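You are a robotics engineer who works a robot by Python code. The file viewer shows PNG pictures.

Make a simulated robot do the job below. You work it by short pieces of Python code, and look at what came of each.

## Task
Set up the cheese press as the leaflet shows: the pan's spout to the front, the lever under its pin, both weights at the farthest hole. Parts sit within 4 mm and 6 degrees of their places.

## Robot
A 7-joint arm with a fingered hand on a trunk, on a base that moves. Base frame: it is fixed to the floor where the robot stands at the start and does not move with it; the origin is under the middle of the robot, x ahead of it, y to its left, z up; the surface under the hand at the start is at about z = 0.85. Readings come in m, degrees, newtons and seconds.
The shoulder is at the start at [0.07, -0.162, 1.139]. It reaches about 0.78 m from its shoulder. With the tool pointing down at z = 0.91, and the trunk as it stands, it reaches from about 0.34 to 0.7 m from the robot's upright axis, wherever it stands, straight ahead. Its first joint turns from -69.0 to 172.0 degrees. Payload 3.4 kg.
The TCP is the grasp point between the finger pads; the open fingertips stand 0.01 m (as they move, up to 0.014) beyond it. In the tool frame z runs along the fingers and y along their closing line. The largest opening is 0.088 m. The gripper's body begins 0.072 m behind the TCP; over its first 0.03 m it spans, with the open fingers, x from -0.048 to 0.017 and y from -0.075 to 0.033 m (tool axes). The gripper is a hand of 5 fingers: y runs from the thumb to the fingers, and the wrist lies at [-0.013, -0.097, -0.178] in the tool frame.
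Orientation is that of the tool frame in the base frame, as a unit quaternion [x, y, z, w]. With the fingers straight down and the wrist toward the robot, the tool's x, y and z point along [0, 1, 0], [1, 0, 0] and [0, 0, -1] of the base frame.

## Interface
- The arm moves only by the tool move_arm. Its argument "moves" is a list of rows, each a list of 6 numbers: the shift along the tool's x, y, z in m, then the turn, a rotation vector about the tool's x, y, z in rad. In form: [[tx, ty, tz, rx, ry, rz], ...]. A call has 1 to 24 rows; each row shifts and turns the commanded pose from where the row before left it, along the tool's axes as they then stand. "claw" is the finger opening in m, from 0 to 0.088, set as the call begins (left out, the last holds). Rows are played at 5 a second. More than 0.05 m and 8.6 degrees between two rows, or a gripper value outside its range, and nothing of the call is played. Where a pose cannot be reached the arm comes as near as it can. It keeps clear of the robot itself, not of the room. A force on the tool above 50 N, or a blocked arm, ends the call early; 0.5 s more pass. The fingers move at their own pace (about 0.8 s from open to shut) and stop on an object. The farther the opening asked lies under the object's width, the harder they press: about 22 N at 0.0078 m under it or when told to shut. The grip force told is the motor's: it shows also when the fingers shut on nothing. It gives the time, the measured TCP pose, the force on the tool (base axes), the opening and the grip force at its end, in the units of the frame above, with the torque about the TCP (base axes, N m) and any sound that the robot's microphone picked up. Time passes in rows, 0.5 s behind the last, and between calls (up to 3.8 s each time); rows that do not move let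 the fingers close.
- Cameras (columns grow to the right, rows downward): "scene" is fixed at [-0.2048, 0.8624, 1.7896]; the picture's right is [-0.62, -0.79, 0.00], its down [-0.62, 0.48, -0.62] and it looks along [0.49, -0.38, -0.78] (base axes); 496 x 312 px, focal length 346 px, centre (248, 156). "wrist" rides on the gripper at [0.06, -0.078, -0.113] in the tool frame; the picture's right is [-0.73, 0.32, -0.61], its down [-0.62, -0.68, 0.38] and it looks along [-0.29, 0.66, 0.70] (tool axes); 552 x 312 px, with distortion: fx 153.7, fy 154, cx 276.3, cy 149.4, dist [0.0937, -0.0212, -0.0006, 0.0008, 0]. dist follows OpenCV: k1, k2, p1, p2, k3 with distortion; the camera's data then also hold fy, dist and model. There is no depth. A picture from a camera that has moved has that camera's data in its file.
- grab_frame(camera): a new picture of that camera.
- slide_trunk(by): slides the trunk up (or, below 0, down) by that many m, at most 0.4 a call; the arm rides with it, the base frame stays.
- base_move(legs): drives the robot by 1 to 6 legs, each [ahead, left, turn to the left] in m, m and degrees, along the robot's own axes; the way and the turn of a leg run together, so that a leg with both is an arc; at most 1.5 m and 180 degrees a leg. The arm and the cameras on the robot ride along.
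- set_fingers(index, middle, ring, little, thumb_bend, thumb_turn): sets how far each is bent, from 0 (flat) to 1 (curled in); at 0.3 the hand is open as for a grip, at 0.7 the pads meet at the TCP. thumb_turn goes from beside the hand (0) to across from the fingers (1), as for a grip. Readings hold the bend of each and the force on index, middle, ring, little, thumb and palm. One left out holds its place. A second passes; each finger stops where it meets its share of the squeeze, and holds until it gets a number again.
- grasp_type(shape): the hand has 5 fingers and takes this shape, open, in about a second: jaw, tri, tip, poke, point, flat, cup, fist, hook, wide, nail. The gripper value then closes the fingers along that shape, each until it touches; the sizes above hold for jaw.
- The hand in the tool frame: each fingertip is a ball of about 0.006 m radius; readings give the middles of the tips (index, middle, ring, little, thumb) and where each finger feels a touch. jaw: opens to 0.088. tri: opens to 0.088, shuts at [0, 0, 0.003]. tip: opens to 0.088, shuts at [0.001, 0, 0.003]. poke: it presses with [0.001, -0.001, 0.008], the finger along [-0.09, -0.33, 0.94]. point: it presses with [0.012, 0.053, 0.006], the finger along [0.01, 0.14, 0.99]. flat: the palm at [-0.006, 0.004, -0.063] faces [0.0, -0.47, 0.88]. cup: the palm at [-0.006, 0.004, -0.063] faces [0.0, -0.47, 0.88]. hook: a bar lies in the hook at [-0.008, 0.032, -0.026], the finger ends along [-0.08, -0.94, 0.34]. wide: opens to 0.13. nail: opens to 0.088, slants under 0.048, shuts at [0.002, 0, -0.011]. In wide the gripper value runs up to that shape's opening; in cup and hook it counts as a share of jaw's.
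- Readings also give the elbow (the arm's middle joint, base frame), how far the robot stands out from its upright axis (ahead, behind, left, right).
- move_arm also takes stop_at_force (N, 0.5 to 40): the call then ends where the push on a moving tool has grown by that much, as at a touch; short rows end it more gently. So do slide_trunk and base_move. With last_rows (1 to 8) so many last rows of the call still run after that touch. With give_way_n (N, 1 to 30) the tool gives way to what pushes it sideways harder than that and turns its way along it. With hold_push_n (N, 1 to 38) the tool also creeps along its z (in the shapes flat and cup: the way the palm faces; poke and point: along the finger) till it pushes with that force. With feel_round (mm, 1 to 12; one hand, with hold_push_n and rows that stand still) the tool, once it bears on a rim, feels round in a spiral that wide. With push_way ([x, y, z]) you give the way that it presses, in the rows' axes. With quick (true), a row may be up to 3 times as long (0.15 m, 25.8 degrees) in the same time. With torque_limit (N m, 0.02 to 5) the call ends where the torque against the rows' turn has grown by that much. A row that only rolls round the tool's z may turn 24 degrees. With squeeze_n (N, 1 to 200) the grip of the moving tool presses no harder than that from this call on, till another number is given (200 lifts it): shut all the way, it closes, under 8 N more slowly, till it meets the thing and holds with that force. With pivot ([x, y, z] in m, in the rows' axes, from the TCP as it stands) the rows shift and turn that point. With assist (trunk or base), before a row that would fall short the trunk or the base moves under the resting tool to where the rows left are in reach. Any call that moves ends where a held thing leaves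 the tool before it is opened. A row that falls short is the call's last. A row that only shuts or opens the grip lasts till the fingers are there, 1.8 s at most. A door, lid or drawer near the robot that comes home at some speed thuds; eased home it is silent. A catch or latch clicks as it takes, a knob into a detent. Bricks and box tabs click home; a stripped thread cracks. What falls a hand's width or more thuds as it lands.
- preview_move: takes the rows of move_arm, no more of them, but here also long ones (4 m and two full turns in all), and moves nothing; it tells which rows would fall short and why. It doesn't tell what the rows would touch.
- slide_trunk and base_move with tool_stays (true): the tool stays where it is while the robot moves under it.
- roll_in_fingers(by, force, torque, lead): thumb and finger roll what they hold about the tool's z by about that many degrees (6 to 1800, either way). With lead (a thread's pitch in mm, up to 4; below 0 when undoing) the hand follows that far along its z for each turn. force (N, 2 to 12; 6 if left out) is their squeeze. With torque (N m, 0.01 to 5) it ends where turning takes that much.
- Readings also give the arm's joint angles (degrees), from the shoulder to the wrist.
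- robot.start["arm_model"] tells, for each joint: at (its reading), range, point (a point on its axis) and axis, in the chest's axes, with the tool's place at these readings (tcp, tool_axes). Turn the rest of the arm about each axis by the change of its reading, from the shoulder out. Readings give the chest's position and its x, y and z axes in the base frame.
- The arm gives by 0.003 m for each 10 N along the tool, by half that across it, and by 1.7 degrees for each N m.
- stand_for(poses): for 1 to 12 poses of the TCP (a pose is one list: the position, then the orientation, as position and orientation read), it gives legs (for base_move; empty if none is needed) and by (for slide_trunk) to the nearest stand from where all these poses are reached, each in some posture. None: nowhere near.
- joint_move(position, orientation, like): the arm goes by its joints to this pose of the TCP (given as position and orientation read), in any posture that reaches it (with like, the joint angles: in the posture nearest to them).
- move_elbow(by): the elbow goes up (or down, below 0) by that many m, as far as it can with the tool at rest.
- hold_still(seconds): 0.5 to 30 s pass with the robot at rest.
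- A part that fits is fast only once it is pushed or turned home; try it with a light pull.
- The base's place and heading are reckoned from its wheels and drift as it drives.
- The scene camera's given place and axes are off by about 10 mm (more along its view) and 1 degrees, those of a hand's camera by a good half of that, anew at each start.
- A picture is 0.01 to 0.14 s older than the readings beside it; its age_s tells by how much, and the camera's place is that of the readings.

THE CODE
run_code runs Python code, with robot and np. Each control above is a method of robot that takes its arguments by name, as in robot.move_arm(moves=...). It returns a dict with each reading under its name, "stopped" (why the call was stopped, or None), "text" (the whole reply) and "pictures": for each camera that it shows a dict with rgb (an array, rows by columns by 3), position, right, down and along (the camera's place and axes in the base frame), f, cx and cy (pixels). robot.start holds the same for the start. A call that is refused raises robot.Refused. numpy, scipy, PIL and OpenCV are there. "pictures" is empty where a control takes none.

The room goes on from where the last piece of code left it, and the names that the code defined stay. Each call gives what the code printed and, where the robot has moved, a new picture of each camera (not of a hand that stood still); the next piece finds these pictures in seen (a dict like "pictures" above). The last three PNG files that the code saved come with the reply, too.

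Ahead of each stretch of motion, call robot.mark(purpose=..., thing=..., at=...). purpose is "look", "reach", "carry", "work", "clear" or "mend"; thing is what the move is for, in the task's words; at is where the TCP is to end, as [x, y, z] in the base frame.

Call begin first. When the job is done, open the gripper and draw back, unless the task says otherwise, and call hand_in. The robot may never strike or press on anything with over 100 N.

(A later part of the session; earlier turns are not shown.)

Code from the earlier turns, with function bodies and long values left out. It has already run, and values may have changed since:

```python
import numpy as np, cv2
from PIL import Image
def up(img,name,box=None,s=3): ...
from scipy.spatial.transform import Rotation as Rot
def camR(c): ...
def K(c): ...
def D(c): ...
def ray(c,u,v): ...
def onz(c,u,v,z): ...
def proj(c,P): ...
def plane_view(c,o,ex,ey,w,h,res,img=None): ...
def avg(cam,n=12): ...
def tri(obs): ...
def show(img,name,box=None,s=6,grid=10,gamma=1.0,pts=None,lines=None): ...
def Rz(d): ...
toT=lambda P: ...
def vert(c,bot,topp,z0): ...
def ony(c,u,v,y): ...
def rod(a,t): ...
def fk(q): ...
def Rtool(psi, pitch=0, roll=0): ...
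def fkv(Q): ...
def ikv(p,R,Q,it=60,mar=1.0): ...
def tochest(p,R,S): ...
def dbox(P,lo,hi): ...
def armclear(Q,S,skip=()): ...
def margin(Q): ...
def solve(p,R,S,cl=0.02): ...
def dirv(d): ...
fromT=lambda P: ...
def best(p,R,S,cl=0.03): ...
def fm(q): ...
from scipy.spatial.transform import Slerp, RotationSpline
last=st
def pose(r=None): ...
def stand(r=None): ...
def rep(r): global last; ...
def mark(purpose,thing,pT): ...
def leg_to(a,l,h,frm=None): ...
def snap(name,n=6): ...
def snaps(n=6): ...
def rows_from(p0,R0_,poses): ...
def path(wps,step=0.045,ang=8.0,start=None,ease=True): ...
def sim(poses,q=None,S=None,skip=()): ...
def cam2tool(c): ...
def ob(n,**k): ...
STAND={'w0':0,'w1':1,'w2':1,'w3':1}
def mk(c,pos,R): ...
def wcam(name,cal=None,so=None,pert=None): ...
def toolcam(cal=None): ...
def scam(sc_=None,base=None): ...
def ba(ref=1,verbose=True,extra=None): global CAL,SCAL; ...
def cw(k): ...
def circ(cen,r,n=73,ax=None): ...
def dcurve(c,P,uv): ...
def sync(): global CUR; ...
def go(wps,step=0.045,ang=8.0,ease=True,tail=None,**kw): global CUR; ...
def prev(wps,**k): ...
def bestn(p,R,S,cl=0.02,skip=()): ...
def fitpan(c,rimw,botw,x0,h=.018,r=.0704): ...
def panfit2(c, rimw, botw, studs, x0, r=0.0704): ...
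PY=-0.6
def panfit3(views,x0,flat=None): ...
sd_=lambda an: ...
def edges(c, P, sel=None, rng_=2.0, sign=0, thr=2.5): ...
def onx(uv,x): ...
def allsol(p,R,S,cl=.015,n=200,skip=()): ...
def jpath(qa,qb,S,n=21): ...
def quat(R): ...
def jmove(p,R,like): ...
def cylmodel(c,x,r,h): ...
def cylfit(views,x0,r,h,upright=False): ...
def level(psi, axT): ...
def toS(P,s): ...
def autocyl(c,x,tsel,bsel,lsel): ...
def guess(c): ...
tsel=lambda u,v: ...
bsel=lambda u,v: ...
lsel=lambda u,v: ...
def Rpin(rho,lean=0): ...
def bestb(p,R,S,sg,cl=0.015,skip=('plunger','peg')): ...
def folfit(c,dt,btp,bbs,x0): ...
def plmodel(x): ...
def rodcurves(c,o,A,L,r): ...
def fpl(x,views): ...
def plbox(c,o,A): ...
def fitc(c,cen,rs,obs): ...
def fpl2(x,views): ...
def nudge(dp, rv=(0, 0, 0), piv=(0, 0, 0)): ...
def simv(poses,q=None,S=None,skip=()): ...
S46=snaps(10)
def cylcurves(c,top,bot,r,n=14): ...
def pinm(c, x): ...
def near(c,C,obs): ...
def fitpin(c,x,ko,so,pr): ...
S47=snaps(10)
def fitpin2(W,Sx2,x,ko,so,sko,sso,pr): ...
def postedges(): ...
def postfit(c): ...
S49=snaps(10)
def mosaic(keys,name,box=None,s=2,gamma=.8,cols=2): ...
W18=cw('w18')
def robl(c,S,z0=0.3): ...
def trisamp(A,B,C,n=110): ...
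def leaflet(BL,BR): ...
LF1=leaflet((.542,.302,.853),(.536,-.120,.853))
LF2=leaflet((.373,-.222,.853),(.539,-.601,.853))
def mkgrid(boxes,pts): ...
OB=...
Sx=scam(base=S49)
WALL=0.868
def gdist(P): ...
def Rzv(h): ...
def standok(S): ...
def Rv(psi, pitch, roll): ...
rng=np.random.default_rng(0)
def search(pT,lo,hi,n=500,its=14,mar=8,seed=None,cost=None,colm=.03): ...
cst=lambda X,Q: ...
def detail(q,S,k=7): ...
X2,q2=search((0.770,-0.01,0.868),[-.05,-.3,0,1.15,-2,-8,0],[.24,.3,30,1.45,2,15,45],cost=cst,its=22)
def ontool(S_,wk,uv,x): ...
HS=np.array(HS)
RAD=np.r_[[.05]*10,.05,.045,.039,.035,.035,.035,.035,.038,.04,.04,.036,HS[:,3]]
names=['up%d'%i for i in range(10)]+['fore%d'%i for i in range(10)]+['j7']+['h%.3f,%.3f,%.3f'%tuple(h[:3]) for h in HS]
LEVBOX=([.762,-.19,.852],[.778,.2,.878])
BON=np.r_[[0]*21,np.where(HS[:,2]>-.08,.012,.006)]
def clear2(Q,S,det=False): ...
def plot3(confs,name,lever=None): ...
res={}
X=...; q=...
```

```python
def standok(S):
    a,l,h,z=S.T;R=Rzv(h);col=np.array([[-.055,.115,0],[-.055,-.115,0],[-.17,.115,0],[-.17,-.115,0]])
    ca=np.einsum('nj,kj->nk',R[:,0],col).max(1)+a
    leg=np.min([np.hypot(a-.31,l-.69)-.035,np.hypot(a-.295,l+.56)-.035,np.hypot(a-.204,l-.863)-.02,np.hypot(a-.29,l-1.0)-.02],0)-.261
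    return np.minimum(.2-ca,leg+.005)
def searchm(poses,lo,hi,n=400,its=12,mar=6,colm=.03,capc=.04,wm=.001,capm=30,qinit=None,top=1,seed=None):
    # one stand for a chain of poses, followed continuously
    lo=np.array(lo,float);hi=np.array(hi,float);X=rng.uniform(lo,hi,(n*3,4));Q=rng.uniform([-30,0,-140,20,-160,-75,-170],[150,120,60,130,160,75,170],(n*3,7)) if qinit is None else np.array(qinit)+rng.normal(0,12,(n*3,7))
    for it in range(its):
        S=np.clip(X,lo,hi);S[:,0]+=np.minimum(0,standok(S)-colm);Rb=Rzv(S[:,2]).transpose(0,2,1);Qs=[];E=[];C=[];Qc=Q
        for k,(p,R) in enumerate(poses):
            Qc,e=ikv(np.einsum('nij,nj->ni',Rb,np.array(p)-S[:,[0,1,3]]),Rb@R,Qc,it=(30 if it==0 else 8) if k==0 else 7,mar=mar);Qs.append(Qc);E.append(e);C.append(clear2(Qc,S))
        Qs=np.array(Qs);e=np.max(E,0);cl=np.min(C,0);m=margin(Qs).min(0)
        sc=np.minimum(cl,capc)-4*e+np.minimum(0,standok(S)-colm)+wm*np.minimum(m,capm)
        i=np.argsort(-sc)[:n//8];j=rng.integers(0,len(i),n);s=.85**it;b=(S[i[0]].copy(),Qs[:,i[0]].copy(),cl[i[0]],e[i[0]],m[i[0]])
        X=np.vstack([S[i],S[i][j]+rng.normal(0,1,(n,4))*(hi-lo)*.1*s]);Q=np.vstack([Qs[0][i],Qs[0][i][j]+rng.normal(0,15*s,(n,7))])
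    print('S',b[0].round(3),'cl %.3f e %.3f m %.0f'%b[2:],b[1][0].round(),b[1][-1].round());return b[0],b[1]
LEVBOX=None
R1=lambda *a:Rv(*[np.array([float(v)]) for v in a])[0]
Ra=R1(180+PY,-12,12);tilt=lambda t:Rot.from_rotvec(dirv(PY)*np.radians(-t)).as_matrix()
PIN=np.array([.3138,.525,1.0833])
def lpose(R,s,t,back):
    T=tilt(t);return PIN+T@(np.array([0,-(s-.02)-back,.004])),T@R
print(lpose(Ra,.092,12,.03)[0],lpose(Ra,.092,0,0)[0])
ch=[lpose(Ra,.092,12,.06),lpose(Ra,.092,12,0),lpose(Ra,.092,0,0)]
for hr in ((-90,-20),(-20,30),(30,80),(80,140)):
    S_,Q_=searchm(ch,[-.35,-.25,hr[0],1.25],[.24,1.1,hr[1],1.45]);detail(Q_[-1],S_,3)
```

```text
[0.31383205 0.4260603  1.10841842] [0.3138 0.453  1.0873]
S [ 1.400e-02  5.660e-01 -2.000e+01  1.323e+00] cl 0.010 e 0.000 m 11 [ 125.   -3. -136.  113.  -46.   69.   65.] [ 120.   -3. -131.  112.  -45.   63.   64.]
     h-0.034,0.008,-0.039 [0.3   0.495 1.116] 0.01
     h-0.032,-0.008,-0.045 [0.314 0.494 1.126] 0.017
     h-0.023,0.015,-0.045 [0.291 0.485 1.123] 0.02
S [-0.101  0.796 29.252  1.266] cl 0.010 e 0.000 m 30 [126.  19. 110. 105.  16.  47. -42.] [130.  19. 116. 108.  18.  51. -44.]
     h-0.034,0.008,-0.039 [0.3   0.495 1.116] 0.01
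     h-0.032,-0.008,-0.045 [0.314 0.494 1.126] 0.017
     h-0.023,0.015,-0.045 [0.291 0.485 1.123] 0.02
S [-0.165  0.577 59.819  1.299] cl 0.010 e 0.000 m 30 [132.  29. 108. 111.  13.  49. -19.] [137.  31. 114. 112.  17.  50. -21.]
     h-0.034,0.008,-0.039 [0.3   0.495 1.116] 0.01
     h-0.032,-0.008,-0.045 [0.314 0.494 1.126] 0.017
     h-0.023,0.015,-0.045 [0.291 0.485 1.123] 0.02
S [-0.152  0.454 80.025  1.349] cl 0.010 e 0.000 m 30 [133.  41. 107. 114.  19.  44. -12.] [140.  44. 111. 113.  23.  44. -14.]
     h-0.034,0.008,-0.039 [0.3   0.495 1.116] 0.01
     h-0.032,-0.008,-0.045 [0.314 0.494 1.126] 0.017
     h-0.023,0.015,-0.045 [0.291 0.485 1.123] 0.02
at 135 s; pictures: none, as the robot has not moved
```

```python
FING=np.r_[[False]*21,HS[:,2]>-.07];IGN=False
_c2=clear2
def clear3(Q,S,det=False):
    d,Pw=_c2(Q,S,True)
    if IGN: d[:,FING]=1
    if det: return d,Pw
    Q=np.atleast_2d(Q);S=np.broadcast_to(np.array(S,float),(len(Q),4));pts=np.einsum('nji,nkj->nki',Rzv(S[:,2]),Pw-S[:,None,[0,1,3]])
    ds=np.minimum(dbox(pts[:,6:],[-.03,-.1,-.16],[.11,.1,.06]),np.minimum(dbox(pts[:,6:],[-.08,-.1,.12],[.16,.1,.38]),dbox(pts[:,6:],[-.17,-.115,-1.2],[-.055,.115,.1])))-RAD[6:]
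    return np.minimum(d.min(1),ds.min(1)+.01)
clear2=clear3;IGN=True
ch=[lpose(Ra,.098,12,.06),lpose(Ra,.098,12,0),lpose(Ra,.098,0,0)]
for qi in ([120,0,-131,112,-45,63,64],[120,0,-131,112,135,-63,-116],[60,70,-100,100,-30,60,30],[60,70,-100,100,150,-60,-150]):
  for hr in ((-70,-10),(-10,40),(40,100)):
    S_,Q_=searchm(ch,[-.35,-.25,hr[0],1.25],[.24,1.1,hr[1],1.45],qinit=qi,n=240,its=10)
  print()
```

```text
S [  0.051   0.501 -10.      1.36 ] cl 0.034 e 0.000 m 15 [ 115.    2. -131.  123.  -54.   65.   89.] [ 110.    0. -128.  120.  -56.   57.   88.]
S [-0.113  0.89  40.     1.399] cl 0.034 e 0.000 m 30 [-18. 113. -75.  77. -41.  47.  -4.] [-11. 112. -75.  80. -37.  50.  -9.]
S [-0.196  0.42  88.278  1.415] cl 0.034 e 0.000 m 30 [-20. 117. -80.  96. -12.  47.  18.] [-13. 114. -79.  95.  -8.  45.  14.]

S [  0.046   0.502 -10.      1.307] cl 0.034 e 0.000 m 14 [ 128.    1. -132.  123.  138.  -66. -101.] [ 123.   -0. -128.  121.  138.  -57. -102.]
S [ 0.141  0.245 38.597  1.359] cl 0.034 e 0.000 m 23 [ 108.    7. -123.  121.  133.  -51.  -50.] [ 106.    4. -124.  116.  125.  -43.  -52.]
S [-0.15   0.523 70.304  1.435] cl 0.034 e 0.000 m 30 [  -6.  116.  -74.  108.  129.  -45. -134.] [  -1.  112.  -72.  107.  134.  -41. -139.]

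S [  0.048   0.505 -10.      1.342] cl 0.034 e 0.000 m 15 [ 120.    2. -132.  123.  -50.   65.   85.] [ 114.    0. -128.  121.  -52.   56.   84.]
S [-0.121  0.78  39.737  1.422] cl 0.034 e 0.000 m 30 [-21. 116. -57.  96. -60.  49.  26.] [-16. 112. -56.  97. -55.  49.  20.]
S [-0.194  0.423 92.735  1.404] cl 0.034 e 0.000 m 31 [-15. 116. -92.  95.  -6.  48.  11.] [ -7. 115. -91.  95.  -1.  46.   7.]

S [  0.037   0.513 -10.      1.364] cl 0.034 e 0.000 m 14 [ 116.    3. -133.  120.  126.  -66.  -95.] [ 110.    2. -130.  118.  124.  -58.  -96.]
S [-0.083  0.731 38.737  1.44 ] cl 0.034 e 0.000 m 29 [ -27.  118.  -50.  109.  110.  -44. -137.] [ -23.  113.  -47.  110.  114.  -43. -142.]
S [-0.159  0.534 64.651  1.445] cl 0.034 e 0.000 m 30 [ -23.  115.  -56.  105.  131.  -45. -135.] [ -18.  110.  -54.  104.  133.  -43. -138.]
at 135 s; pictures: none, as the robot has not moved
```

```python
def ona(c,u,v,a):
    d=ray(c,u,v);o=np.array(c['position']);return o+d*(a-o[0])/d[0]
for n,uv in dict(bot=(180.7,37.7),slot=(174.3,26.3),top=(184.7,30.2),topl=(148.5,0.5),botl=(140,8)).items(): print(n,ona(W18,*uv,.759).round(4))
IGN=False;LEVBOX=([.761,-.19,.852],[.777,.2,.878])
for k in range(3):
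    X,q=search((0.769,-0.094,0.869),[-.05,-.3,0,1.15,-3,-14,5],[.24,.3,50,1.45,3,0,16],cost=lambda X,Q:0.0001*np.abs(X[:,5])+.0003*np.maximum(0,20-margin(Q))+.05*(Q[:,5]>0),its=22,colm=.028);detail(q,X[:4],7)
```

```text
bot [ 0.759  -0.1926  0.8525]
slot [ 0.759  -0.172   0.8674]
top [ 0.759  -0.1937  0.8765]
topl [ 0.759  -0.1149  0.8792]
botl [ 0.759  -0.1059  0.8521]
[ 0.769 -0.094  0.869] cl 0.016 e 0.000 S [ 0.208 -0.204  7.989  1.216] ori [  3. -12.  11.] q [  88.   10. -122.   73.   70.  -43.   89.]
     h-0.008,0.024,0.003 [ 0.792 -0.1    0.86 ] 0.016
     fore9 [ 0.714 -0.143  1.058] 0.016
     h-0.022,0.009,-0.024 [ 0.783 -0.119  0.886] 0.016
     fore8 [ 0.702 -0.165  1.073] 0.016
     fore1 [ 0.619 -0.32   1.176] 0.026
     h0.059,-0.087,-0.116 [ 0.709 -0.061  1.01 ] 0.026
     h0.008,0.024,0.003 [ 0.792 -0.084  0.862] 0.028
[ 0.769 -0.094  0.869] cl 0.016 e 0.000 S [ 0.2   -0.22  11.687  1.221] ori [  3. -12.  11.] q [  86.   13. -120.   72.   69.  -44.   89.]
     h-0.008,0.024,0.003 [ 0.792 -0.1    0.86 ] 0.016
     fore9 [ 0.714 -0.143  1.058] 0.016
     h-0.022,0.009,-0.024 [ 0.783 -0.119  0.886] 0.016
     fore8 [ 0.702 -0.165  1.072] 0.017
     fore1 [ 0.62  -0.323  1.173] 0.023
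     fore0 [ 0.608 -0.345  1.188] 0.025
     up9 [ 0.608 -0.345  1.188] 0.025
[ 0.769 -0.094  0.869] cl 0.016 e 0.000 S [ 0.18  -0.2   21.916  1.192] ori [  3. -12.  11.] q [  91.   31. -120.   82.   68.  -46.   90.]
     h-0.022,0.009,-0.024 [ 0.783 -0.119  0.886] 0.016
     fore9 [ 0.714 -0.143  1.058] 0.016
     h-0.008,0.024,0.003 [ 0.792 -0.1    0.86 ] 0.016
     fore8 [ 0.702 -0.166  1.072] 0.018
     up8 [ 0.579 -0.347  1.185] 0.02
     fore1 [ 0.624 -0.327  1.17 ] 0.021
     up9 [ 0.613 -0.35   1.184] 0.021
at 135 s; pictures: none, as the robot has not moved
```

```python
print('edge',[onz(cw('w17'),*uv,.852).round(3) for uv in [(80,286),(180,246),(260,214)]],[onz(W18,*uv,.852).round(3) for uv in [(100,291),(200,270),(300,249)]],[onz(Sx,*uv,.852).round(3) for uv in [(380,121),(420,74),(260,243)]])
def simc(poses,q,S,v=False):
    q=np.array(q,float)[None];out=[]
    for p,R in poses:
        q,e=ikv(*tochest(p,R,S),q,it=15,mar=2);d,_=clear2(q,S,det=True);out.append((e[0],clear2(q,S)[0],margin(q)[0],d[0].argmin(),d[0].min()))
        if v: print('    ',np.round(p,3),q[0].round(),'e %.3f cl %.3f m %.0f'%out[-1][:3],names[out[-1][3]])
    o=np.array(out);i=o[:,1].argmin();print('n',len(poses),'err %.4f clear %.3f (%s @%d) margin %.0f'%(o[:,0].max(),o[i,1],names[int(o[i,3])] if o[i,4]<=o[i,1] else 'self',i,o[:,2].min()),q[0].round());return q[0]
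SL=(0.175,-0.205,22,1.20);RL=R1(2,-11,11);pL=np.array([0.769,-0.099,0.869]);pL1=np.array([0.785,-0.135,0.95])
qL=simc([(pL,RL)],[91,31,-120,82,68,-46,90],SL);detail(qL,SL,7)
qT=simc(path([(pL+[.002,-.004,.03],RL),(pL1,RL)],start=(pL,RL),step=.015)[1],qL,SL,True)
for z in np.arange(1.2,1.46,.03): print(round(z,2),end=' ');detail(qT,SL[:3]+(z,),1)
S3=stand();P_,R_,_,_=fkv(qT[None]);pT=Rz(S3[2])@P_[0]+[S3[0],S3[1],S3[3]];RT=Rz(S3[2])@R_[0];print(pT,RT.round(2))
qn=np.array(last['joint angles']);p0,R0_=pose()
qb=simc(path([(p0+[-.07,0,0],R0_)],start=(p0,R0_))[1],qn,S3)
for qt in (qT,qT+[0,0,0,0,-180,-2*qT[5],-180]):
    Qs=np.linspace(qb,qt,12);print(qt.round(),clear2(Qs,S3).round(3));print((fkv(Qs)[0]@Rz(S3[2]).T+[S3[0],S3[1],S3[3]]).round(2).tolist())
```

```text
edge [array([ 0.196, -0.14 ,  0.852]), array([ 0.195, -0.223,  0.852]), array([ 0.193, -0.357,  0.852])] [array([ 0.197, -0.172,  0.852]), array([ 0.194, -0.242,  0.852]), array([ 0.188, -0.42 ,  0.852])] [array([ 0.179, -0.138,  0.852]), array([ 0.185, -0.508,  0.852]), array([0.204, 0.542, 0.852])]
n 1 err 0.0000 clear 0.015 (h-0.022,0.009,-0.024 @0) margin 26 [  90.   31. -121.   82.   65.  -45.   93.]
     h-0.022,0.009,-0.024 [ 0.782 -0.125  0.886] 0.015
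     fore9 [ 0.708 -0.147  1.057] 0.015
     h-0.008,0.024,0.003 [ 0.792 -0.105  0.86 ] 0.018
     fore8 [ 0.697 -0.17   1.071] 0.019
     fore1 [ 0.619 -0.33   1.172] 0.02
     fore0 [ 0.608 -0.353  1.186] 0.022
     up9 [ 0.608 -0.353  1.186] 0.022
     [ 0.769 -0.099  0.876] [  91.   31. -120.   82.   65.  -46.   92.] e 0.000 cl 0.012 m 27 fore9
     [ 0.77  -0.101  0.889] [  93.   32. -120.   84.   67.  -47.   91.] e 0.000 cl 0.009 m 27 fore9
     [ 0.771 -0.104  0.902] [  94.   33. -120.   85.   68.  -48.   90.] e 0.000 cl 0.006 m 27 fore9
     [ 0.773 -0.108  0.914] [  96.   34. -120.   85.   69.  -49.   89.] e 0.000 cl 0.007 m 27 fore9
     [ 0.776 -0.114  0.925] [  97.   35. -120.   86.   71.  -49.   87.] e 0.000 cl 0.012 m 27 fore9
     [ 0.779 -0.122  0.936] [  98.   37. -119.   87.   72.  -50.   85.] e 0.000 cl 0.021 m 28 fore9
     [ 0.783 -0.13   0.945] [ 100.   38. -119.   87.   74.  -50.   83.] e 0.000 cl 0.032 m 28 fore9
     [ 0.785 -0.135  0.95 ] [ 100.   39. -119.   87.   74.  -50.   82.] e 0.000 cl 0.032 m 28 h0.059,-0.087,-0.116
n 8 err 0.0000 clear 0.006 (fore9 @2) margin 27 [ 100.   39. -119.   87.   74.  -50.   82.]
1.2      h0.059,-0.087,-0.116 [ 0.722 -0.101  1.089] 0.032
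1.23      h0.059,-0.087,-0.116 [ 0.722 -0.101  1.119] 0.027
1.26      h0.059,-0.087,-0.116 [ 0.722 -0.101  1.149] 0.04
1.29      h0.010,0.040,-0.030 [ 0.83  -0.129  1.063] 0.042
1.32      h0.010,0.040,-0.030 [ 0.83  -0.129  1.093] 0.042
1.35      h0.010,0.040,-0.030 [ 0.83  -0.129  1.123] 0.042
1.38      h0.010,0.040,-0.030 [ 0.83  -0.129  1.153] 0.042
1.41      h0.010,0.040,-0.030 [ 0.83  -0.129  1.183] 0.042
1.44      h0.010,0.040,-0.030 [ 0.83  -0.129  1.213] 0.042
[0.43929694 0.58748262 1.1772    ] [[ 0.37  0.92 -0.11]
 [ 0.91 -0.34  0.24]
 [ 0.19 -0.19 -0.96]]
n 2 err 0.0000 clear 0.037 (h0.000,-0.025,0.002 @0) margin 31 [   0.   72.  -68.  109. -120.  -50.   72.]
[ 100.   39. -119.   87.   74.  -50.   82.] [ 0.071  0.018  0.004  0.001 -0.012 -0.014 -0.014  0.005  0.028  0.059
  0.086  0.119]
[[0.2, 0.53, 1.08], [0.25, 0.51, 1.07], [0.29, 0.49, 1.06], [0.32, 0.48, 1.05], [0.35, 0.48, 1.04], [0.38, 0.48, 1.04], [0.4, 0.49, 1.04], [0.41, 0.51, 1.05], [0.42, 0.52, 1.07], [0.43, 0.54, 1.1], [0.44, 0.56, 1.13], [0.44, 0.59, 1.18]]
[ 100.   39. -119.   87. -106.   50.  -98.] [ 0.071  0.041  0.022  0.025  0.021  0.006 -0.005  0.007  0.02   0.049
  0.094  0.119]
[[0.2, 0.53, 1.08], [0.23, 0.55, 1.08], [0.26, 0.57, 1.07], [0.29, 0.59, 1.07], [0.31, 0.62, 1.07], [0.33, 0.64, 1.07], [0.35, 0.66, 1.08], [0.37, 0.66, 1.08], [0.39, 0.66, 1.09], [0.41, 0.65, 1.11], [0.42, 0.62, 1.14], [0.44, 0.59, 1.18]]
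at 135 s; pictures: none, as the robot has not moved
```

```python
def toW(Q,S):
    P_,R_,_,_=fkv(np.atleast_2d(Q));return P_@Rz(S[2]).T+[S[0],S[1],S[3]],Rz(S[2])@R_
SL=(0.170,-0.205,22,1.20)
wl=[(np.array([0.769,-0.115,0.876]),RL),(np.array([0.772,-0.131,0.905]),RL),(pL1,RL)]
qL=simc([(pL,RL)],qL,SL);qT=simc(path(wl,start=(pL,RL),step=.012)[1],qL,SL)
LEVBOX=None
slerp=lambda A,B,t:Slerp([0,1],Rot.from_matrix([A,B]))(t).as_matrix()
for mid,t in (((.22,.55,1.2),.3),((.26,.56,1.22),.45),((.30,.56,1.24),.6)):
    w=[(p0+[-.045,0,.01],R0_),(np.array(mid),slerp(R0_,RT,t))]
    qb=simc(path(w,start=(p0,R0_))[1],qn,S3)
    Qs=np.linspace(qb,qT,12);print(clear2(Qs,S3).round(3),toW(Qs,S3)[0][:,2].round(2))
# lever turn: lever line in tool frame
def levpts(R_grip,s): return np.linspace([0,-s,-.004],[0,.39-s,-.004],14)@R_grip
LP=levpts(RL,.094)
def levclear(q,S):
    P,R=toW(q,S);W_=P[0]+LP@R[0].T;d,Pw=clear2(np.array(q),S,det=True);pc=(W_-[S[0],S[1],S[3]])@Rz(S[2])
    return min(gdist(W_).min(),9)-.015,(np.linalg.norm(W_[:,None]-Pw[0,:20],axis=2)-RAD[:20]).min()-.015,min(dbox(pc[None],[-.03,-.1,-.16],[.11,.1,.06]).min(),dbox(pc[None],[-.17,-.115,-1.2],[-.055,.115,.1]).min())-.015
def simL(poses,q,S):
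    q=np.array(q,float)[None]
    for p,R in poses:
        q,e=ikv(*tochest(p,R,S),q,it=15,mar=2);print('    ',np.round(p,3),q[0].round(),'e %.3f cl %.3f m %.0f'%(e[0],clear2(q,S)[0],margin(q)[0]),np.round(levclear(q,S),3))
    return q[0]
SH=SL[:3]+(1.44,);pH,RH=[x[0] for x in toW(qT,SH)];print(pH)
w=[(np.array([.70,-.10,1.2]),Rz(35)@RL),(np.array([.60,-.02,1.2]),Rz(100)@RL),(np.array([.50,0.0,1.2]),Rz(170)@RL)]
q2=simL(path(w,start=(pH,RH),ang=16,step=.09)[1],qT,SH)
```

```text
n 1 err 0.0000 clear 0.015 (h-0.022,0.009,-0.024 @0) margin 27 [  90.   31. -120.   80.   66.  -45.   91.]
n 10 err 0.0000 clear 0.017 (fore9 @0) margin 26 [ 100.   38. -119.   86.   75.  -50.   81.]
n 8 err 0.0245 clear 0.025 (h0.000,-0.025,0.002 @0) margin 2 [ -0.  79. -55. 142. -62. -53.  55.]
[0.094 0.05  0.015 0.005 0.003 0.003 0.005 0.01  0.024 0.046 0.079 0.121] [1.18 1.15 1.11 1.08 1.06 1.05 1.05 1.05 1.07 1.09 1.13 1.18]
n 11 err 0.0398 clear 0.025 (h0.000,-0.025,0.002 @0) margin 2 [ 16.  68. -48. 142. -18. -58.  41.]
[0.078 0.046 0.026 0.034 0.044 0.043 0.045 0.052 0.063 0.076 0.092 0.121] [1.2  1.17 1.14 1.12 1.11 1.1  1.09 1.1  1.1  1.12 1.14 1.18]
n 13 err 0.0283 clear 0.027 (h0.000,-0.025,0.002 @0) margin 2 [ 74.  66. -88. 142.  16. -79.  61.]
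[0.118 0.1   0.085 0.074 0.065 0.06  0.058 0.061 0.07  0.082 0.1   0.121] [1.24 1.22 1.2  1.19 1.17 1.17 1.16 1.16 1.16 1.16 1.17 1.18]
[ 0.785 -0.135  1.19 ]
     [ 0.762 -0.127  1.193] [ 101.   40. -119.   90.   76.  -48.   75.] e 0.000 cl 0.063 m 28 [0.065 0.146 0.461]
     [ 0.724 -0.112  1.199] [ 102.   41. -119.   96.   79.  -45.   63.] e 0.000 cl 0.093 m 28 [0.065 0.146 0.425]
     [ 0.693 -0.095  1.2  ] [ 102.   40. -118.   99.   85.  -43.   47.] e 0.000 cl 0.087 m 29 [0.067 0.146 0.336]
     [ 0.667 -0.075  1.2  ] [ 100.   38. -115.   98.   93.  -42.   29.] e 0.000 cl 0.082 m 32 [0.067 0.146 0.254]
     [ 0.644 -0.052  1.2  ] [  98.   34. -112.   95.  102.  -45.   10.] e 0.000 cl 0.087 m 35 [0.067 0.146 0.183]
     [ 0.622 -0.032  1.2  ] [  95.   30. -108.   91.  108.  -49.   -7.] e 0.000 cl 0.100 m 32 [0.066 0.146 0.126]
     [ 0.6  -0.02  1.2 ] [  93.   26. -105.   89.  113.  -55.  -22.] e 0.000 cl 0.119 m 26 [0.066 0.146 0.093]
     [ 0.577 -0.013  1.2  ] [  91.   22. -103.   87.  116.  -62.  -35.] e 0.000 cl 0.135 m 19 [0.069 0.146 0.08 ]
     [ 0.555 -0.007  1.2  ] [  90.   18. -101.   85.  118.  -68.  -47.] e 0.000 cl 0.148 m 13 [0.085 0.146 0.079]
     [ 0.533 -0.003  1.2  ] [  90.   13. -100.   84.  119.  -74.  -57.] e 0.000 cl 0.147 m 7 [0.091 0.146 0.088]
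     [ 0.512 -0.     1.2  ] [  89.    9. -100.   84.  119.  -79.  -67.] e 0.000 cl 0.142 m 2 [0.08  0.146 0.125]
     [ 0.5 -0.   1.2] [  92.    6. -103.   85.  122.  -79.  -73.] e 0.000 cl 0.137 m 2 [0.075 0.146 0.151]
at 135 s; pictures: none, as the robot has not moved
```

```python
import io,contextlib
def quiet(f,*a,**k):
    with contextlib.redirect_stdout(io.StringIO()): return f(*a,**k)
def simq(poses,q,S):
    q=np.array(q,float)[None];Q=[];E=[]
    for p,R in poses: q,e=ikv(*tochest(p,R,S),q,it=10,mar=2);Q.append(q[0]);E.append(e[0])
    Q=np.array(Q);return Q,max(E),clear2(Q,S),margin(Q)
out=[]
for k in range(150):
    mid=rng.uniform([.22,.40,1.14],[.42,.66,1.27]);t=rng.uniform(.2,.9);Rm=slerp(R0_,Rtool(rng.uniform(-25,30),rng.uniform(0,30)),t)
    m1=np.array([.215,(.53+mid[1])/2,(1.09+mid[2])/2]);w=[(p0+[-.045,0,.003],R0_),(m1,slerp(R0_,Rm,.4)),(mid,Rm)]
    Q,e,c,m=simq(path(w,start=(p0,R0_),step=.06,ang=12)[1],qn,S3)
    if e>.001: continue
    cj=clear2(np.linspace(Q[-1],qT,14),S3).min();out.append((min(c[2:].min(),cj,.05)+.001*min(m.min(),15)-.0006*len(Q),c[2:].min(),cj,m.min(),len(Q),w,Q[-1]))
out.sort(key=lambda o:-o[0])
for o in out[:6]: print(np.round(o[:5],3),o[5][-1][0].round(3),o[6].round())
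```

```text
[ 0.061  0.067  0.066 17.433  6.   ] [0.371 0.644 1.146] [ 19.  44. -55. 113. -54. -34.  33.]
[ 0.061  0.094  0.052 14.685  6.   ] [0.348 0.485 1.235] [ 17.  80. -48. 121. -69. -27.  75.]
[ 0.061  0.096  0.097 15.648  7.   ] [0.389 0.454 1.255] [  33.   81.  -51.  110. -111.   -5.  116.]
[ 0.061  0.078  0.055 21.492  7.   ] [0.353 0.419 1.223] [ 15.  86. -46. 111. -93. -23. 102.]
[ 0.06   0.067  0.075 16.462  8.   ] [0.407 0.438 1.195] [ 40.  74. -60. 107.  -6. -19.  35.]
[ 0.06   0.059  0.066 22.864  8.   ] [0.38  0.422 1.167] [ 26.  77. -53. 104. -49. -14.  97.]
at 135 s; pictures: none, as the robot has not moved
```

```python
for mid,t in (((.36,.50,1.23),.4),((.38,.52,1.22),.45),((.38,.5,1.22),.35)):
    mid=np.array(mid);Rm=slerp(R0_,Rtool(0,10),t)
    w=[(p0+[-.035,0,.002],R0_),(np.array([.25,.52,1.165]),slerp(R0_,Rm,.4)),(mid,Rm)]
    Q,e,c,m=simq(path(w,start=(p0,R0_))[1],qn,S3);print(e,c.round(3),m.min(),Q[-1].round());Qs=np.linspace(Q[-1],qT,14);print(clear2(Qs,S3).round(3),toW(Qs,S3)[0][:,2].round(2))
print(leg_to(*SL[:3]))
def basepath(legs,S,n=12):
    a,l,h=S[:3];out=[]
    for ah,le,tu in legs:
        for t in np.linspace(0,1,n):
            th=np.radians(tu)*t;V=np.eye(2) if abs(th)<1e-4 else np.array([[np.sin(th),-(1-np.cos(th))],[1-np.cos(th),np.sin(th)]])/th
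            d=Rz(h)[:2,:2]@V@np.array([ah,le])*t;out.append((a+d[0],l+d[1],h+tu*t,S[3]))
        a,l,h=out[-1][:3]
    return np.array(out)
SLo=tuple(toS([SL[0],SL[1],0],3)[:2])+(22,)
B=basepath([leg_to(*SLo)],S3);print(B.round(2),standok(B).round(3),clear2(np.tile(qT,(len(B),1)),B).round(3))
```

```text
4.499928679251909e-11 [0.026 0.038 0.051 0.066 0.08  0.093 0.107 0.113] 11.68411032371722 [ 28.  76. -51. 126. -20. -32.  39.]
[0.113 0.09  0.072 0.059 0.051 0.045 0.045 0.05  0.059 0.07  0.081 0.093
 0.105 0.121] [1.23 1.21 1.19 1.17 1.16 1.14 1.14 1.13 1.13 1.13 1.14 1.14 1.16 1.18]
1.0846212760115935e-11 [0.025 0.038 0.046 0.061 0.072 0.079 0.09  0.098 0.103] 10.590753778326985 [ 33.  68. -53. 124. -10. -37.  33.]
[0.103 0.087 0.073 0.063 0.055 0.054 0.058 0.064 0.072 0.08  0.089 0.097
 0.108 0.121] [1.22 1.2  1.18 1.17 1.15 1.14 1.14 1.13 1.13 1.13 1.14 1.15 1.16 1.18]
1.4624877435148663e-10 [0.025 0.038 0.052 0.068 0.08  0.093 0.101 0.09 ] 13.888768314465494 [ 30.  73. -53. 120. -28. -26.  41.]
[0.09  0.082 0.076 0.067 0.062 0.06  0.06  0.064 0.071 0.08  0.089 0.099
 0.109 0.121] [1.22 1.2  1.18 1.17 1.16 1.15 1.14 1.13 1.13 1.13 1.14 1.15 1.16 1.18]
[0.13116459844813222, -1.0091144449987193, 22.1]
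[[-1.500e-01  7.500e-01 -1.100e-01  1.430e+00]
 [-1.400e-01  6.600e-01  1.900e+00  1.430e+00]
 [-1.200e-01  5.700e-01  3.910e+00  1.430e+00]
 [-1.000e-01  4.800e-01  5.910e+00  1.430e+00]
 [-8.000e-02  3.900e-01  7.920e+00  1.430e+00]
 [-6.000e-02  3.000e-01  9.930e+00  1.430e+00]
 [-3.000e-02  2.100e-01  1.194e+01  1.430e+00]
 [ 1.000e-02  1.300e-01  1.395e+01  1.430e+00]
 [ 4.000e-02  4.000e-02  1.596e+01  1.430e+00]
 [ 8.000e-02 -4.000e-02  1.797e+01  1.430e+00]
 [ 1.200e-01 -1.200e-01  1.998e+01  1.430e+00]
 [ 1.600e-01 -2.100e-01  2.199e+01  1.430e+00]] [0.097 0.122 0.158 0.173 0.201 0.242 0.256 0.22  0.181 0.139 0.094 0.046] [0.121 0.128 0.153 0.176 0.141 0.118 0.093 0.072 0.059 0.069 0.075 0.049]
at 135 s; pictures: none, as the robot has not moved
```

```python
mark('clear','red pin',p0+[-.035,0,.002])
rep(robot.move_arm(moves=[[0]*6],claw=0.038))
sync();p0,R0_=CUR
go([(p0+[-.035,0,.002],R0_)],step=0.02,ease=False)
c=snap('w50',8);STAND['w50']=3
mark('reach','lever',pL)
mid=np.array([.38,.5,1.22]);Rm=slerp(R0_,Rtool(0,10),.35)
go([(np.array([.25,.52,1.165]),slerp(R0_,Rm,.4)),(mid,Rm)])
S3=stand();qn=np.array(last['joint angles']);Qs=np.linspace(qn,qT,14);print(clear2(Qs,S3).round(3),toW(Qs,S3)[0][:,2].round(2))
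S50=snaps(10)
show(c['rgb'],'a.png',box=(200,130,320,230),s=9,grid=10,gamma=0.6)
show(S50['rgb'],'c.png',box=(205,125,295,215),s=11,grid=10,gamma=0.7)
```

```text
t 136.2 stop None p [0.2733 0.5292 1.087 ] psi 90.0 z [ 1.    -0.    -0.016] F [ 0.2 -0.   0.4] T [-0.01  0.02  0.02] w 0.0387 gf 0.0
   q [10.2, 67.9, -66.0, 102.9, -121.1, -41.1, 80.0] S [-0.152  0.753 -0.114  1.427] ff [0.0, 0.0, 0.0, 0.0, 0.0, 0.0]
    ['mean force: [-0.62, -0.48, -0.7]', "joints allow a turn about the tool's z of: [130.0, -20.0]"]
t 137.1 stop None p [0.2367 0.5295 1.0877] psi 90.0 z [ 1.    -0.    -0.016] F [-0.2 -1.4 -0.5] T [-0.04  0.01  0.01] w 0.0387 gf 0.0
   q [4.9, 70.9, -66.5, 107.2, -119.4, -45.2, 75.1] S [-0.152  0.753 -0.113  1.427] ff [0.0, 0.0, 0.0, 0.0, 0.1, 0.1]
    ["joints allow a turn about the tool's z of: [130.0, -20.0]"]
   err mm [-1.4 -0.   1. ] deg 0.4
t 139.9 stop None p [0.3795 0.5003 1.2209] psi 62.7 z [ 0.859 -0.266 -0.437] F [ 0.9  0.4 -0.2] T [ 0.    0.02 -0.01] w 0.0387 gf 0.1
   q [29.7, 73.2, -53.1, 120.5, -27.3, -26.7, 40.3] S [-0.151  0.753 -0.113  1.427] ff [0.0, 0.0, 0.0, 0.1, 0.0, 0.0]
    ["joints allow a turn about the tool's z of: [160.0, -170.0]"]
   err mm [-0.5  0.3  0.9] deg 0.3
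[0.093 0.084 0.078 0.068 0.062 0.06  0.06  0.064 0.071 0.08  0.089 0.1
 0.109 0.122] [1.22 1.2  1.19 1.17 1.16 1.15 1.14 1.13 1.13 1.13 1.14 1.15 1.16 1.18]
at 140 s; pictures: scene, wrist, a.png, c.png
```

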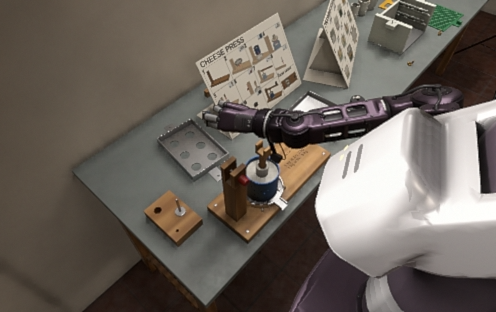

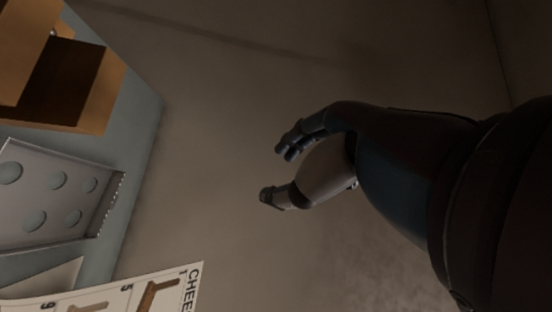

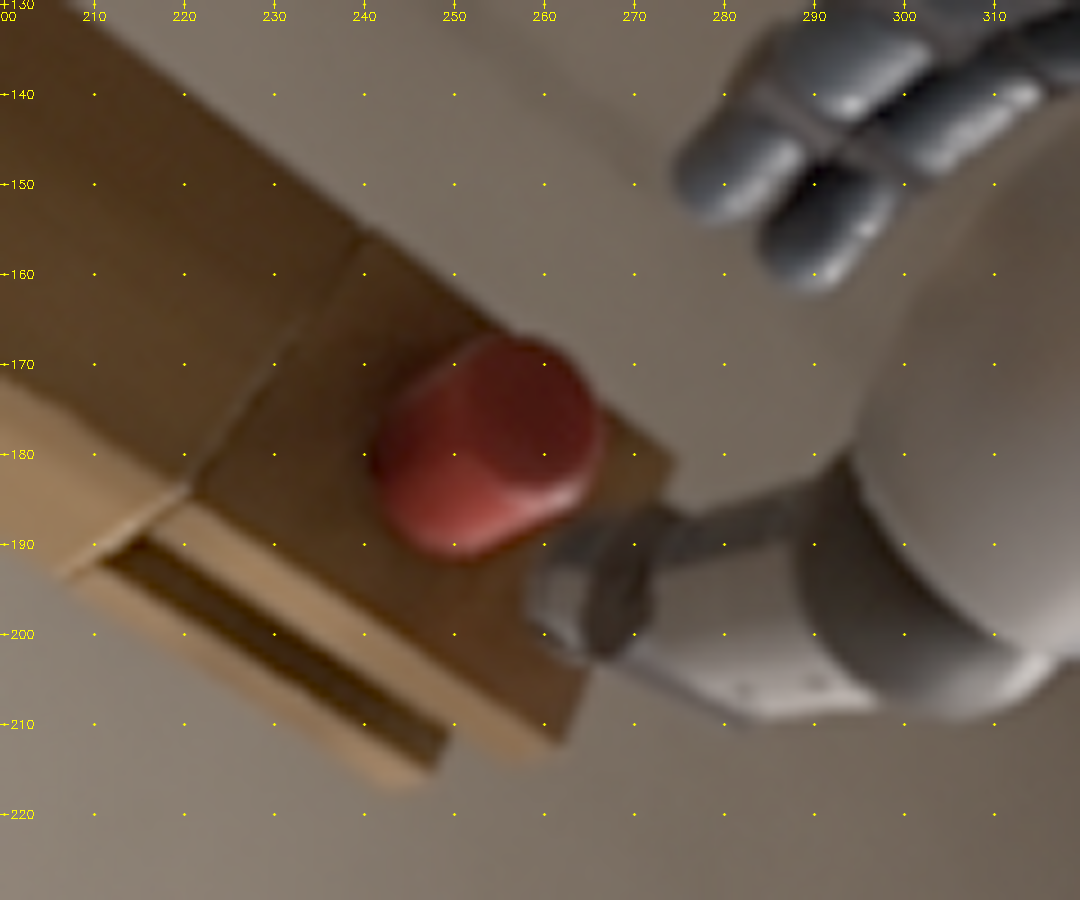

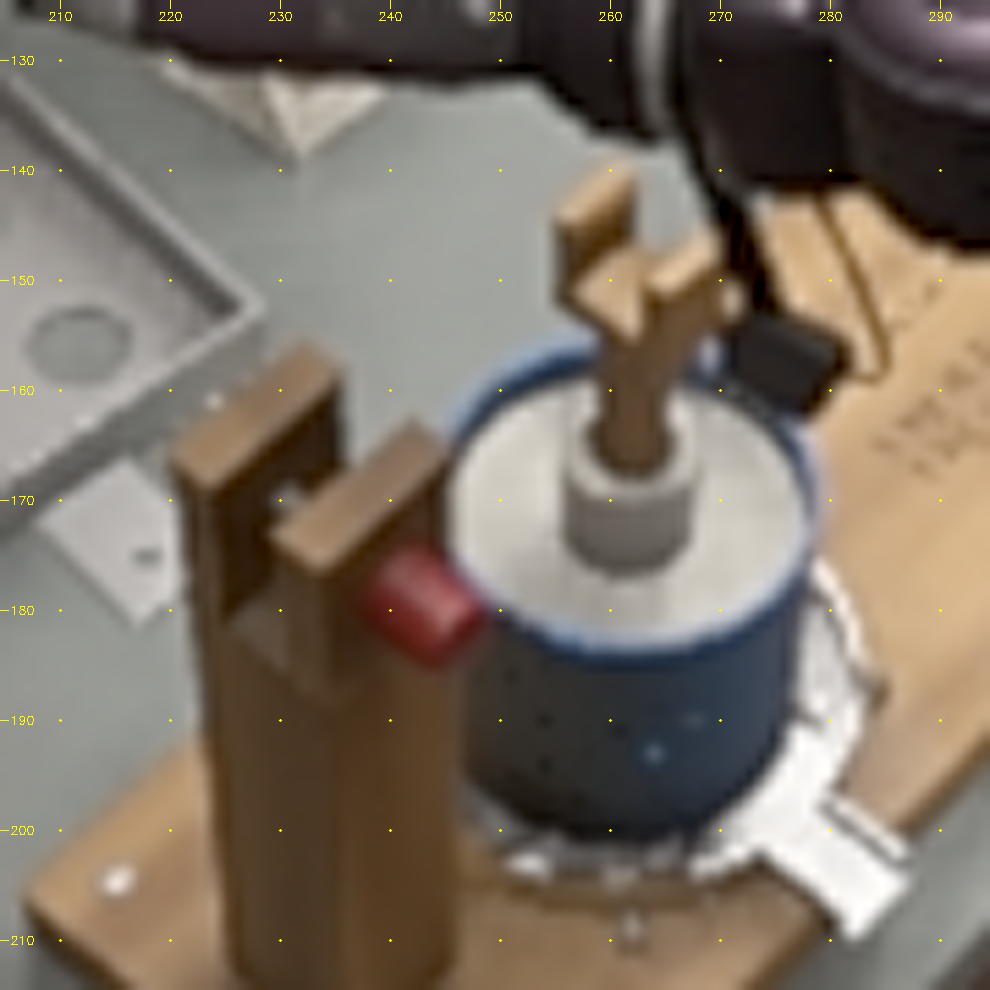

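```python
pL1=np.array([0.782,-0.135,0.95]);qT=simc([(pL1,RL)],qT,SL)
pT,RT=[x[0] for x in toW(qT,S3)];print(pT)
jmove(pT,RT,qT)
qn=np.array(last['joint angles']);print((qn-qT).round(1))
B=basepath([leg_to(*SLo)],stand());cc=clear2(np.tile(qn,(len(B),1)),B);print(cc.round(3))
if np.abs(qn-qT).max()<6 and cc.min()>.04:
    rep(robot.base_move(legs=[leg_to(*SLo)]))
    c=snap('w51',8);STAND['w51']=4;S51=snaps(10)
    show(c['rgb'],'a.png',s=3,grid=20,gamma=0.6)
    show(S51['rgb'],'c.png',s=3,grid=20,gamma=0.7)
```

```text
n 1 err 0.0000 clear 0.029 (h0.059,-0.087,-0.116 @0) margin 28 [ 100.   39. -119.   87.   75.  -50.   82.]
[0.4422098  0.58755828 1.1767    ]
t 143.3 stop None p [0.4421 0.5884 1.1767] psi -20.2 z [-0.111  0.247 -0.963] F [-0.3 -1.6 -0.3] T [-0.   -0.02  0.01] w 0.0389 gf 0.1
   q [101.4, 38.4, -121.4, 86.9, 75.4, -49.2, 82.5] S [-0.151  0.753 -0.113  1.427] ff [0.0, 0.1, 0.1, 0.0, 0.1, 0.1]
[ 1.3 -0.3 -2.   0.4  0.7  0.9  0.7]
[0.12  0.126 0.151 0.175 0.143 0.12  0.095 0.074 0.06  0.068 0.075 0.052]
t 149.3 stop None p [ 0.7704 -0.1456  1.1754] psi 1.5 z [-0.195  0.185 -0.963] F [ 0.1 -0.3  0.4] T [0.01 0.01 0.01] w 0.0389 gf 0.1
   q [101.4, 38.3, -121.3, 87.0, 75.3, -49.2, 82.6] S [ 0.158 -0.21  21.601  1.428] ff [0.0, 0.1, 0.1, 0.1, 0.0, 0.0]
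at 149 s; pictures: scene, wrist, a.png, c.png
```

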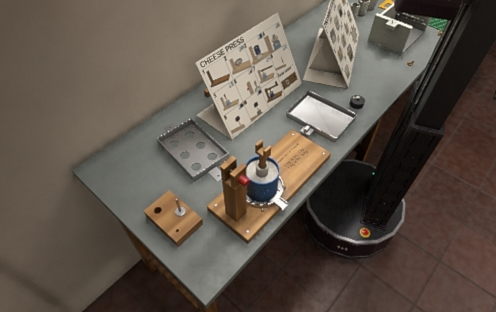

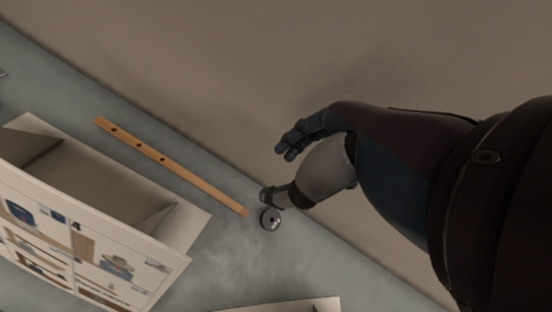

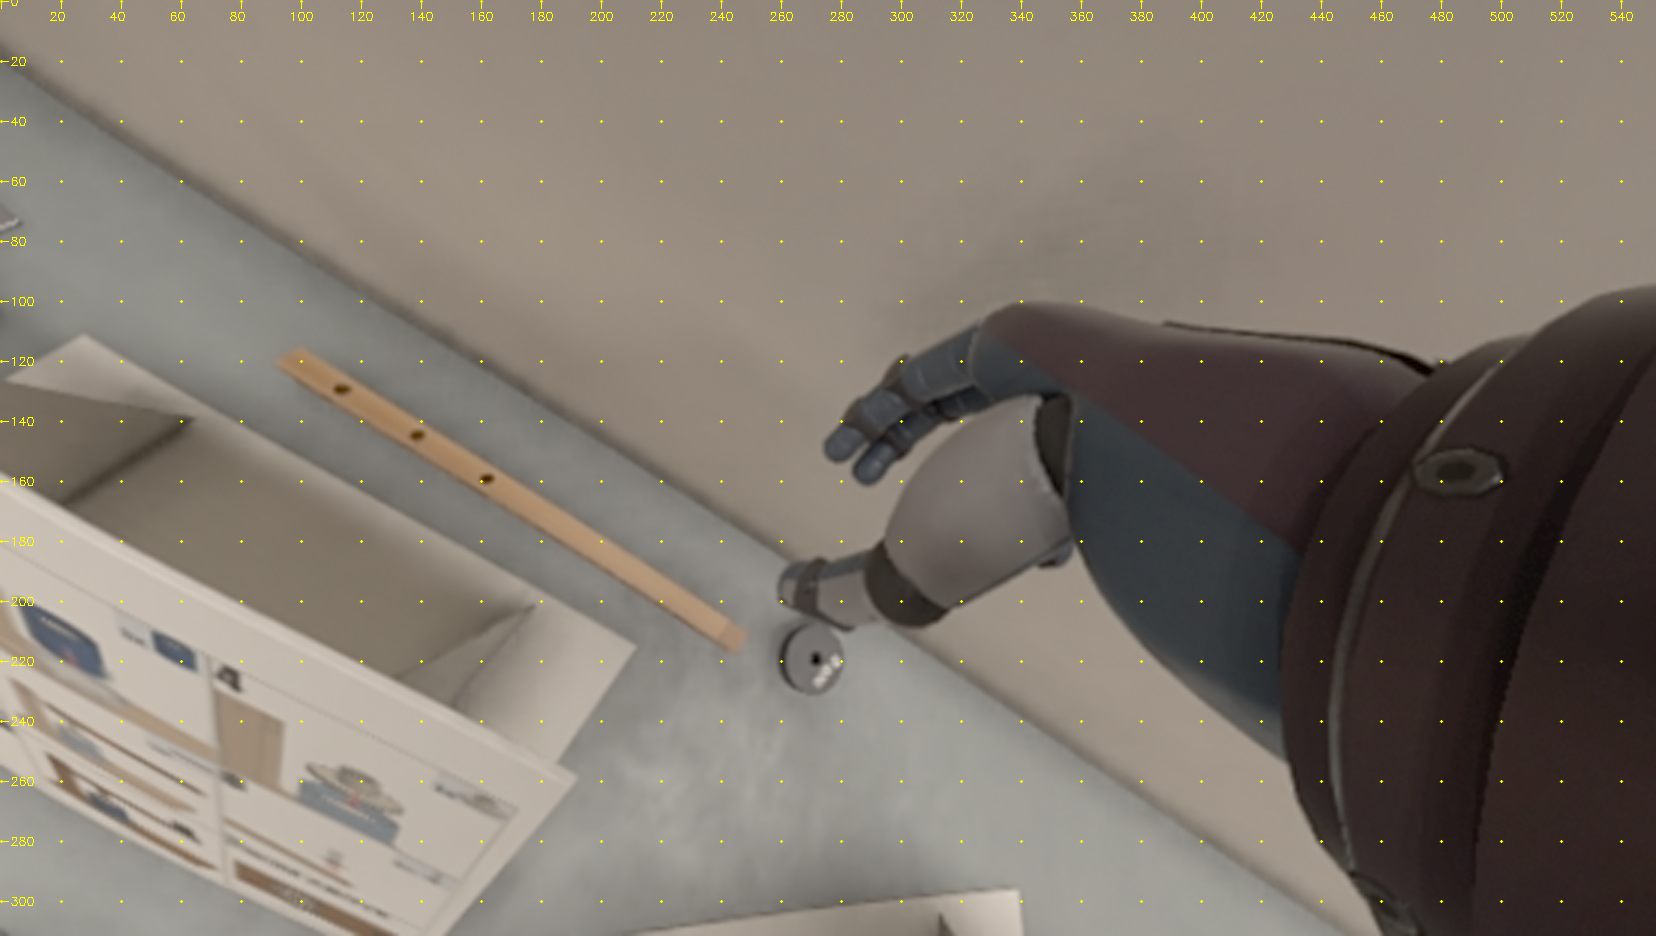

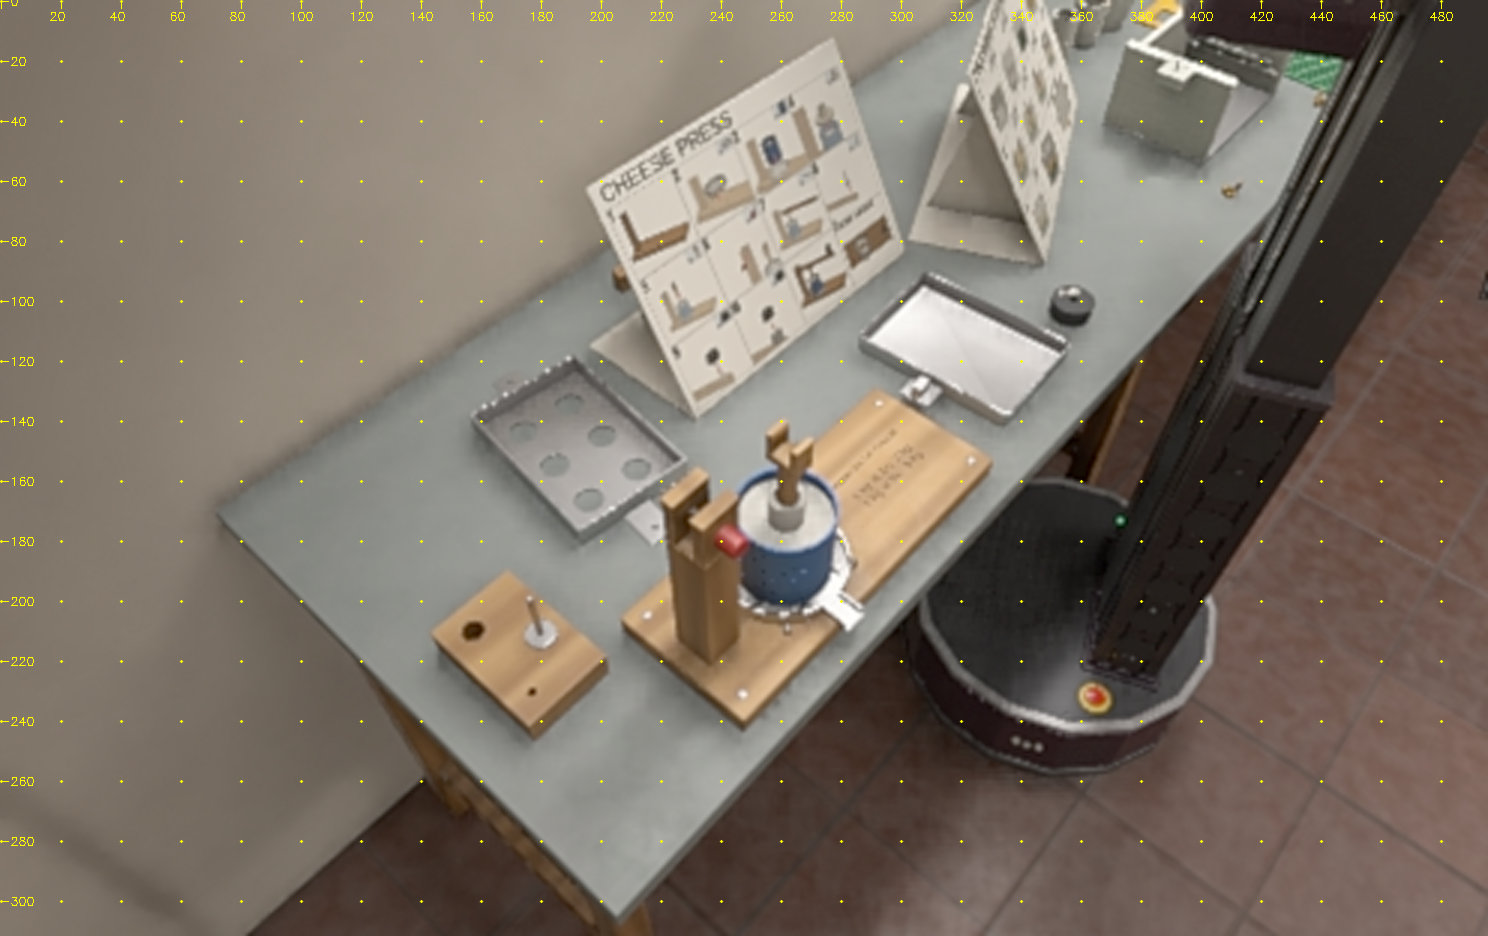

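```python
W=wcam('w51');print(W['position'],W['tcp'])
for n,uv,z in (('footL',(27.5,111),.854),('footR',(211.5,215),.854),('TR',(192,258.5),1.114),('foot2far',(339,296),.854),('strutR',(178,201),.854),('strutL',(66,139),.854),('tab',(6.5,73.5),.854),('back1',(60,46),.852),('back2',(200,152),.852),('back3',(400,279),.852),('w2',(271.5,219.3),.877),('h3',(113.6,129.2),.878),('h2',(138.6,144.6),.878),('h1',(162,159),.878),('levBL',(100.5,114.8),.878),('levFL',(92,120),.878),('levBR',(249,211.3),.878),('levFR',(245,217.5),.878)):
    print(n,onz(W,*uv,z).round(4))
show(W['rgb'],'a.png',box=(80,105,175,170),s=12,grid=10,gamma=0.8)
show(W['rgb'],'b.png',box=(200,180,295,245),s=12,grid=10,gamma=0.8)
print(onz(Sx,320,28,.854))
```

```text
[ 0.7099406  -0.11213662  1.30856889] [ 0.77093599 -0.14446461  1.17546883]
footL [0.7225 0.2936 0.854 ]
footR [ 0.7155 -0.1246  0.854 ]
TR [ 0.6758 -0.1251  1.114 ]
foot2far [ 0.7088 -0.5325  0.854 ]
strutR [ 0.7078 -0.0412  0.854 ]
strutL [0.7126 0.2078 0.854 ]
tab [0.7609 0.3836 0.854 ]
back1 [0.8746 0.3938 0.852 ]
back2 [ 0.832  -0.0015  0.852 ]
back3 [ 0.8384 -0.7501  0.852 ]
w2 [ 0.7748 -0.2639  0.877 ]
h3 [0.7704 0.1564 0.878 ]
h2 [0.768  0.0999 0.878 ]
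h1 [0.7658 0.0435 0.878 ]
levBL [0.7827 0.1956 0.878 ]
levFL [0.7652 0.1956 0.878 ]
levBR [ 0.7626 -0.1989  0.878 ]
levFR [ 0.7458 -0.1974  0.878 ]
[ 0.71188375 -0.52485405  0.854     ]
at 149 s; pictures: a.png, b.png
```

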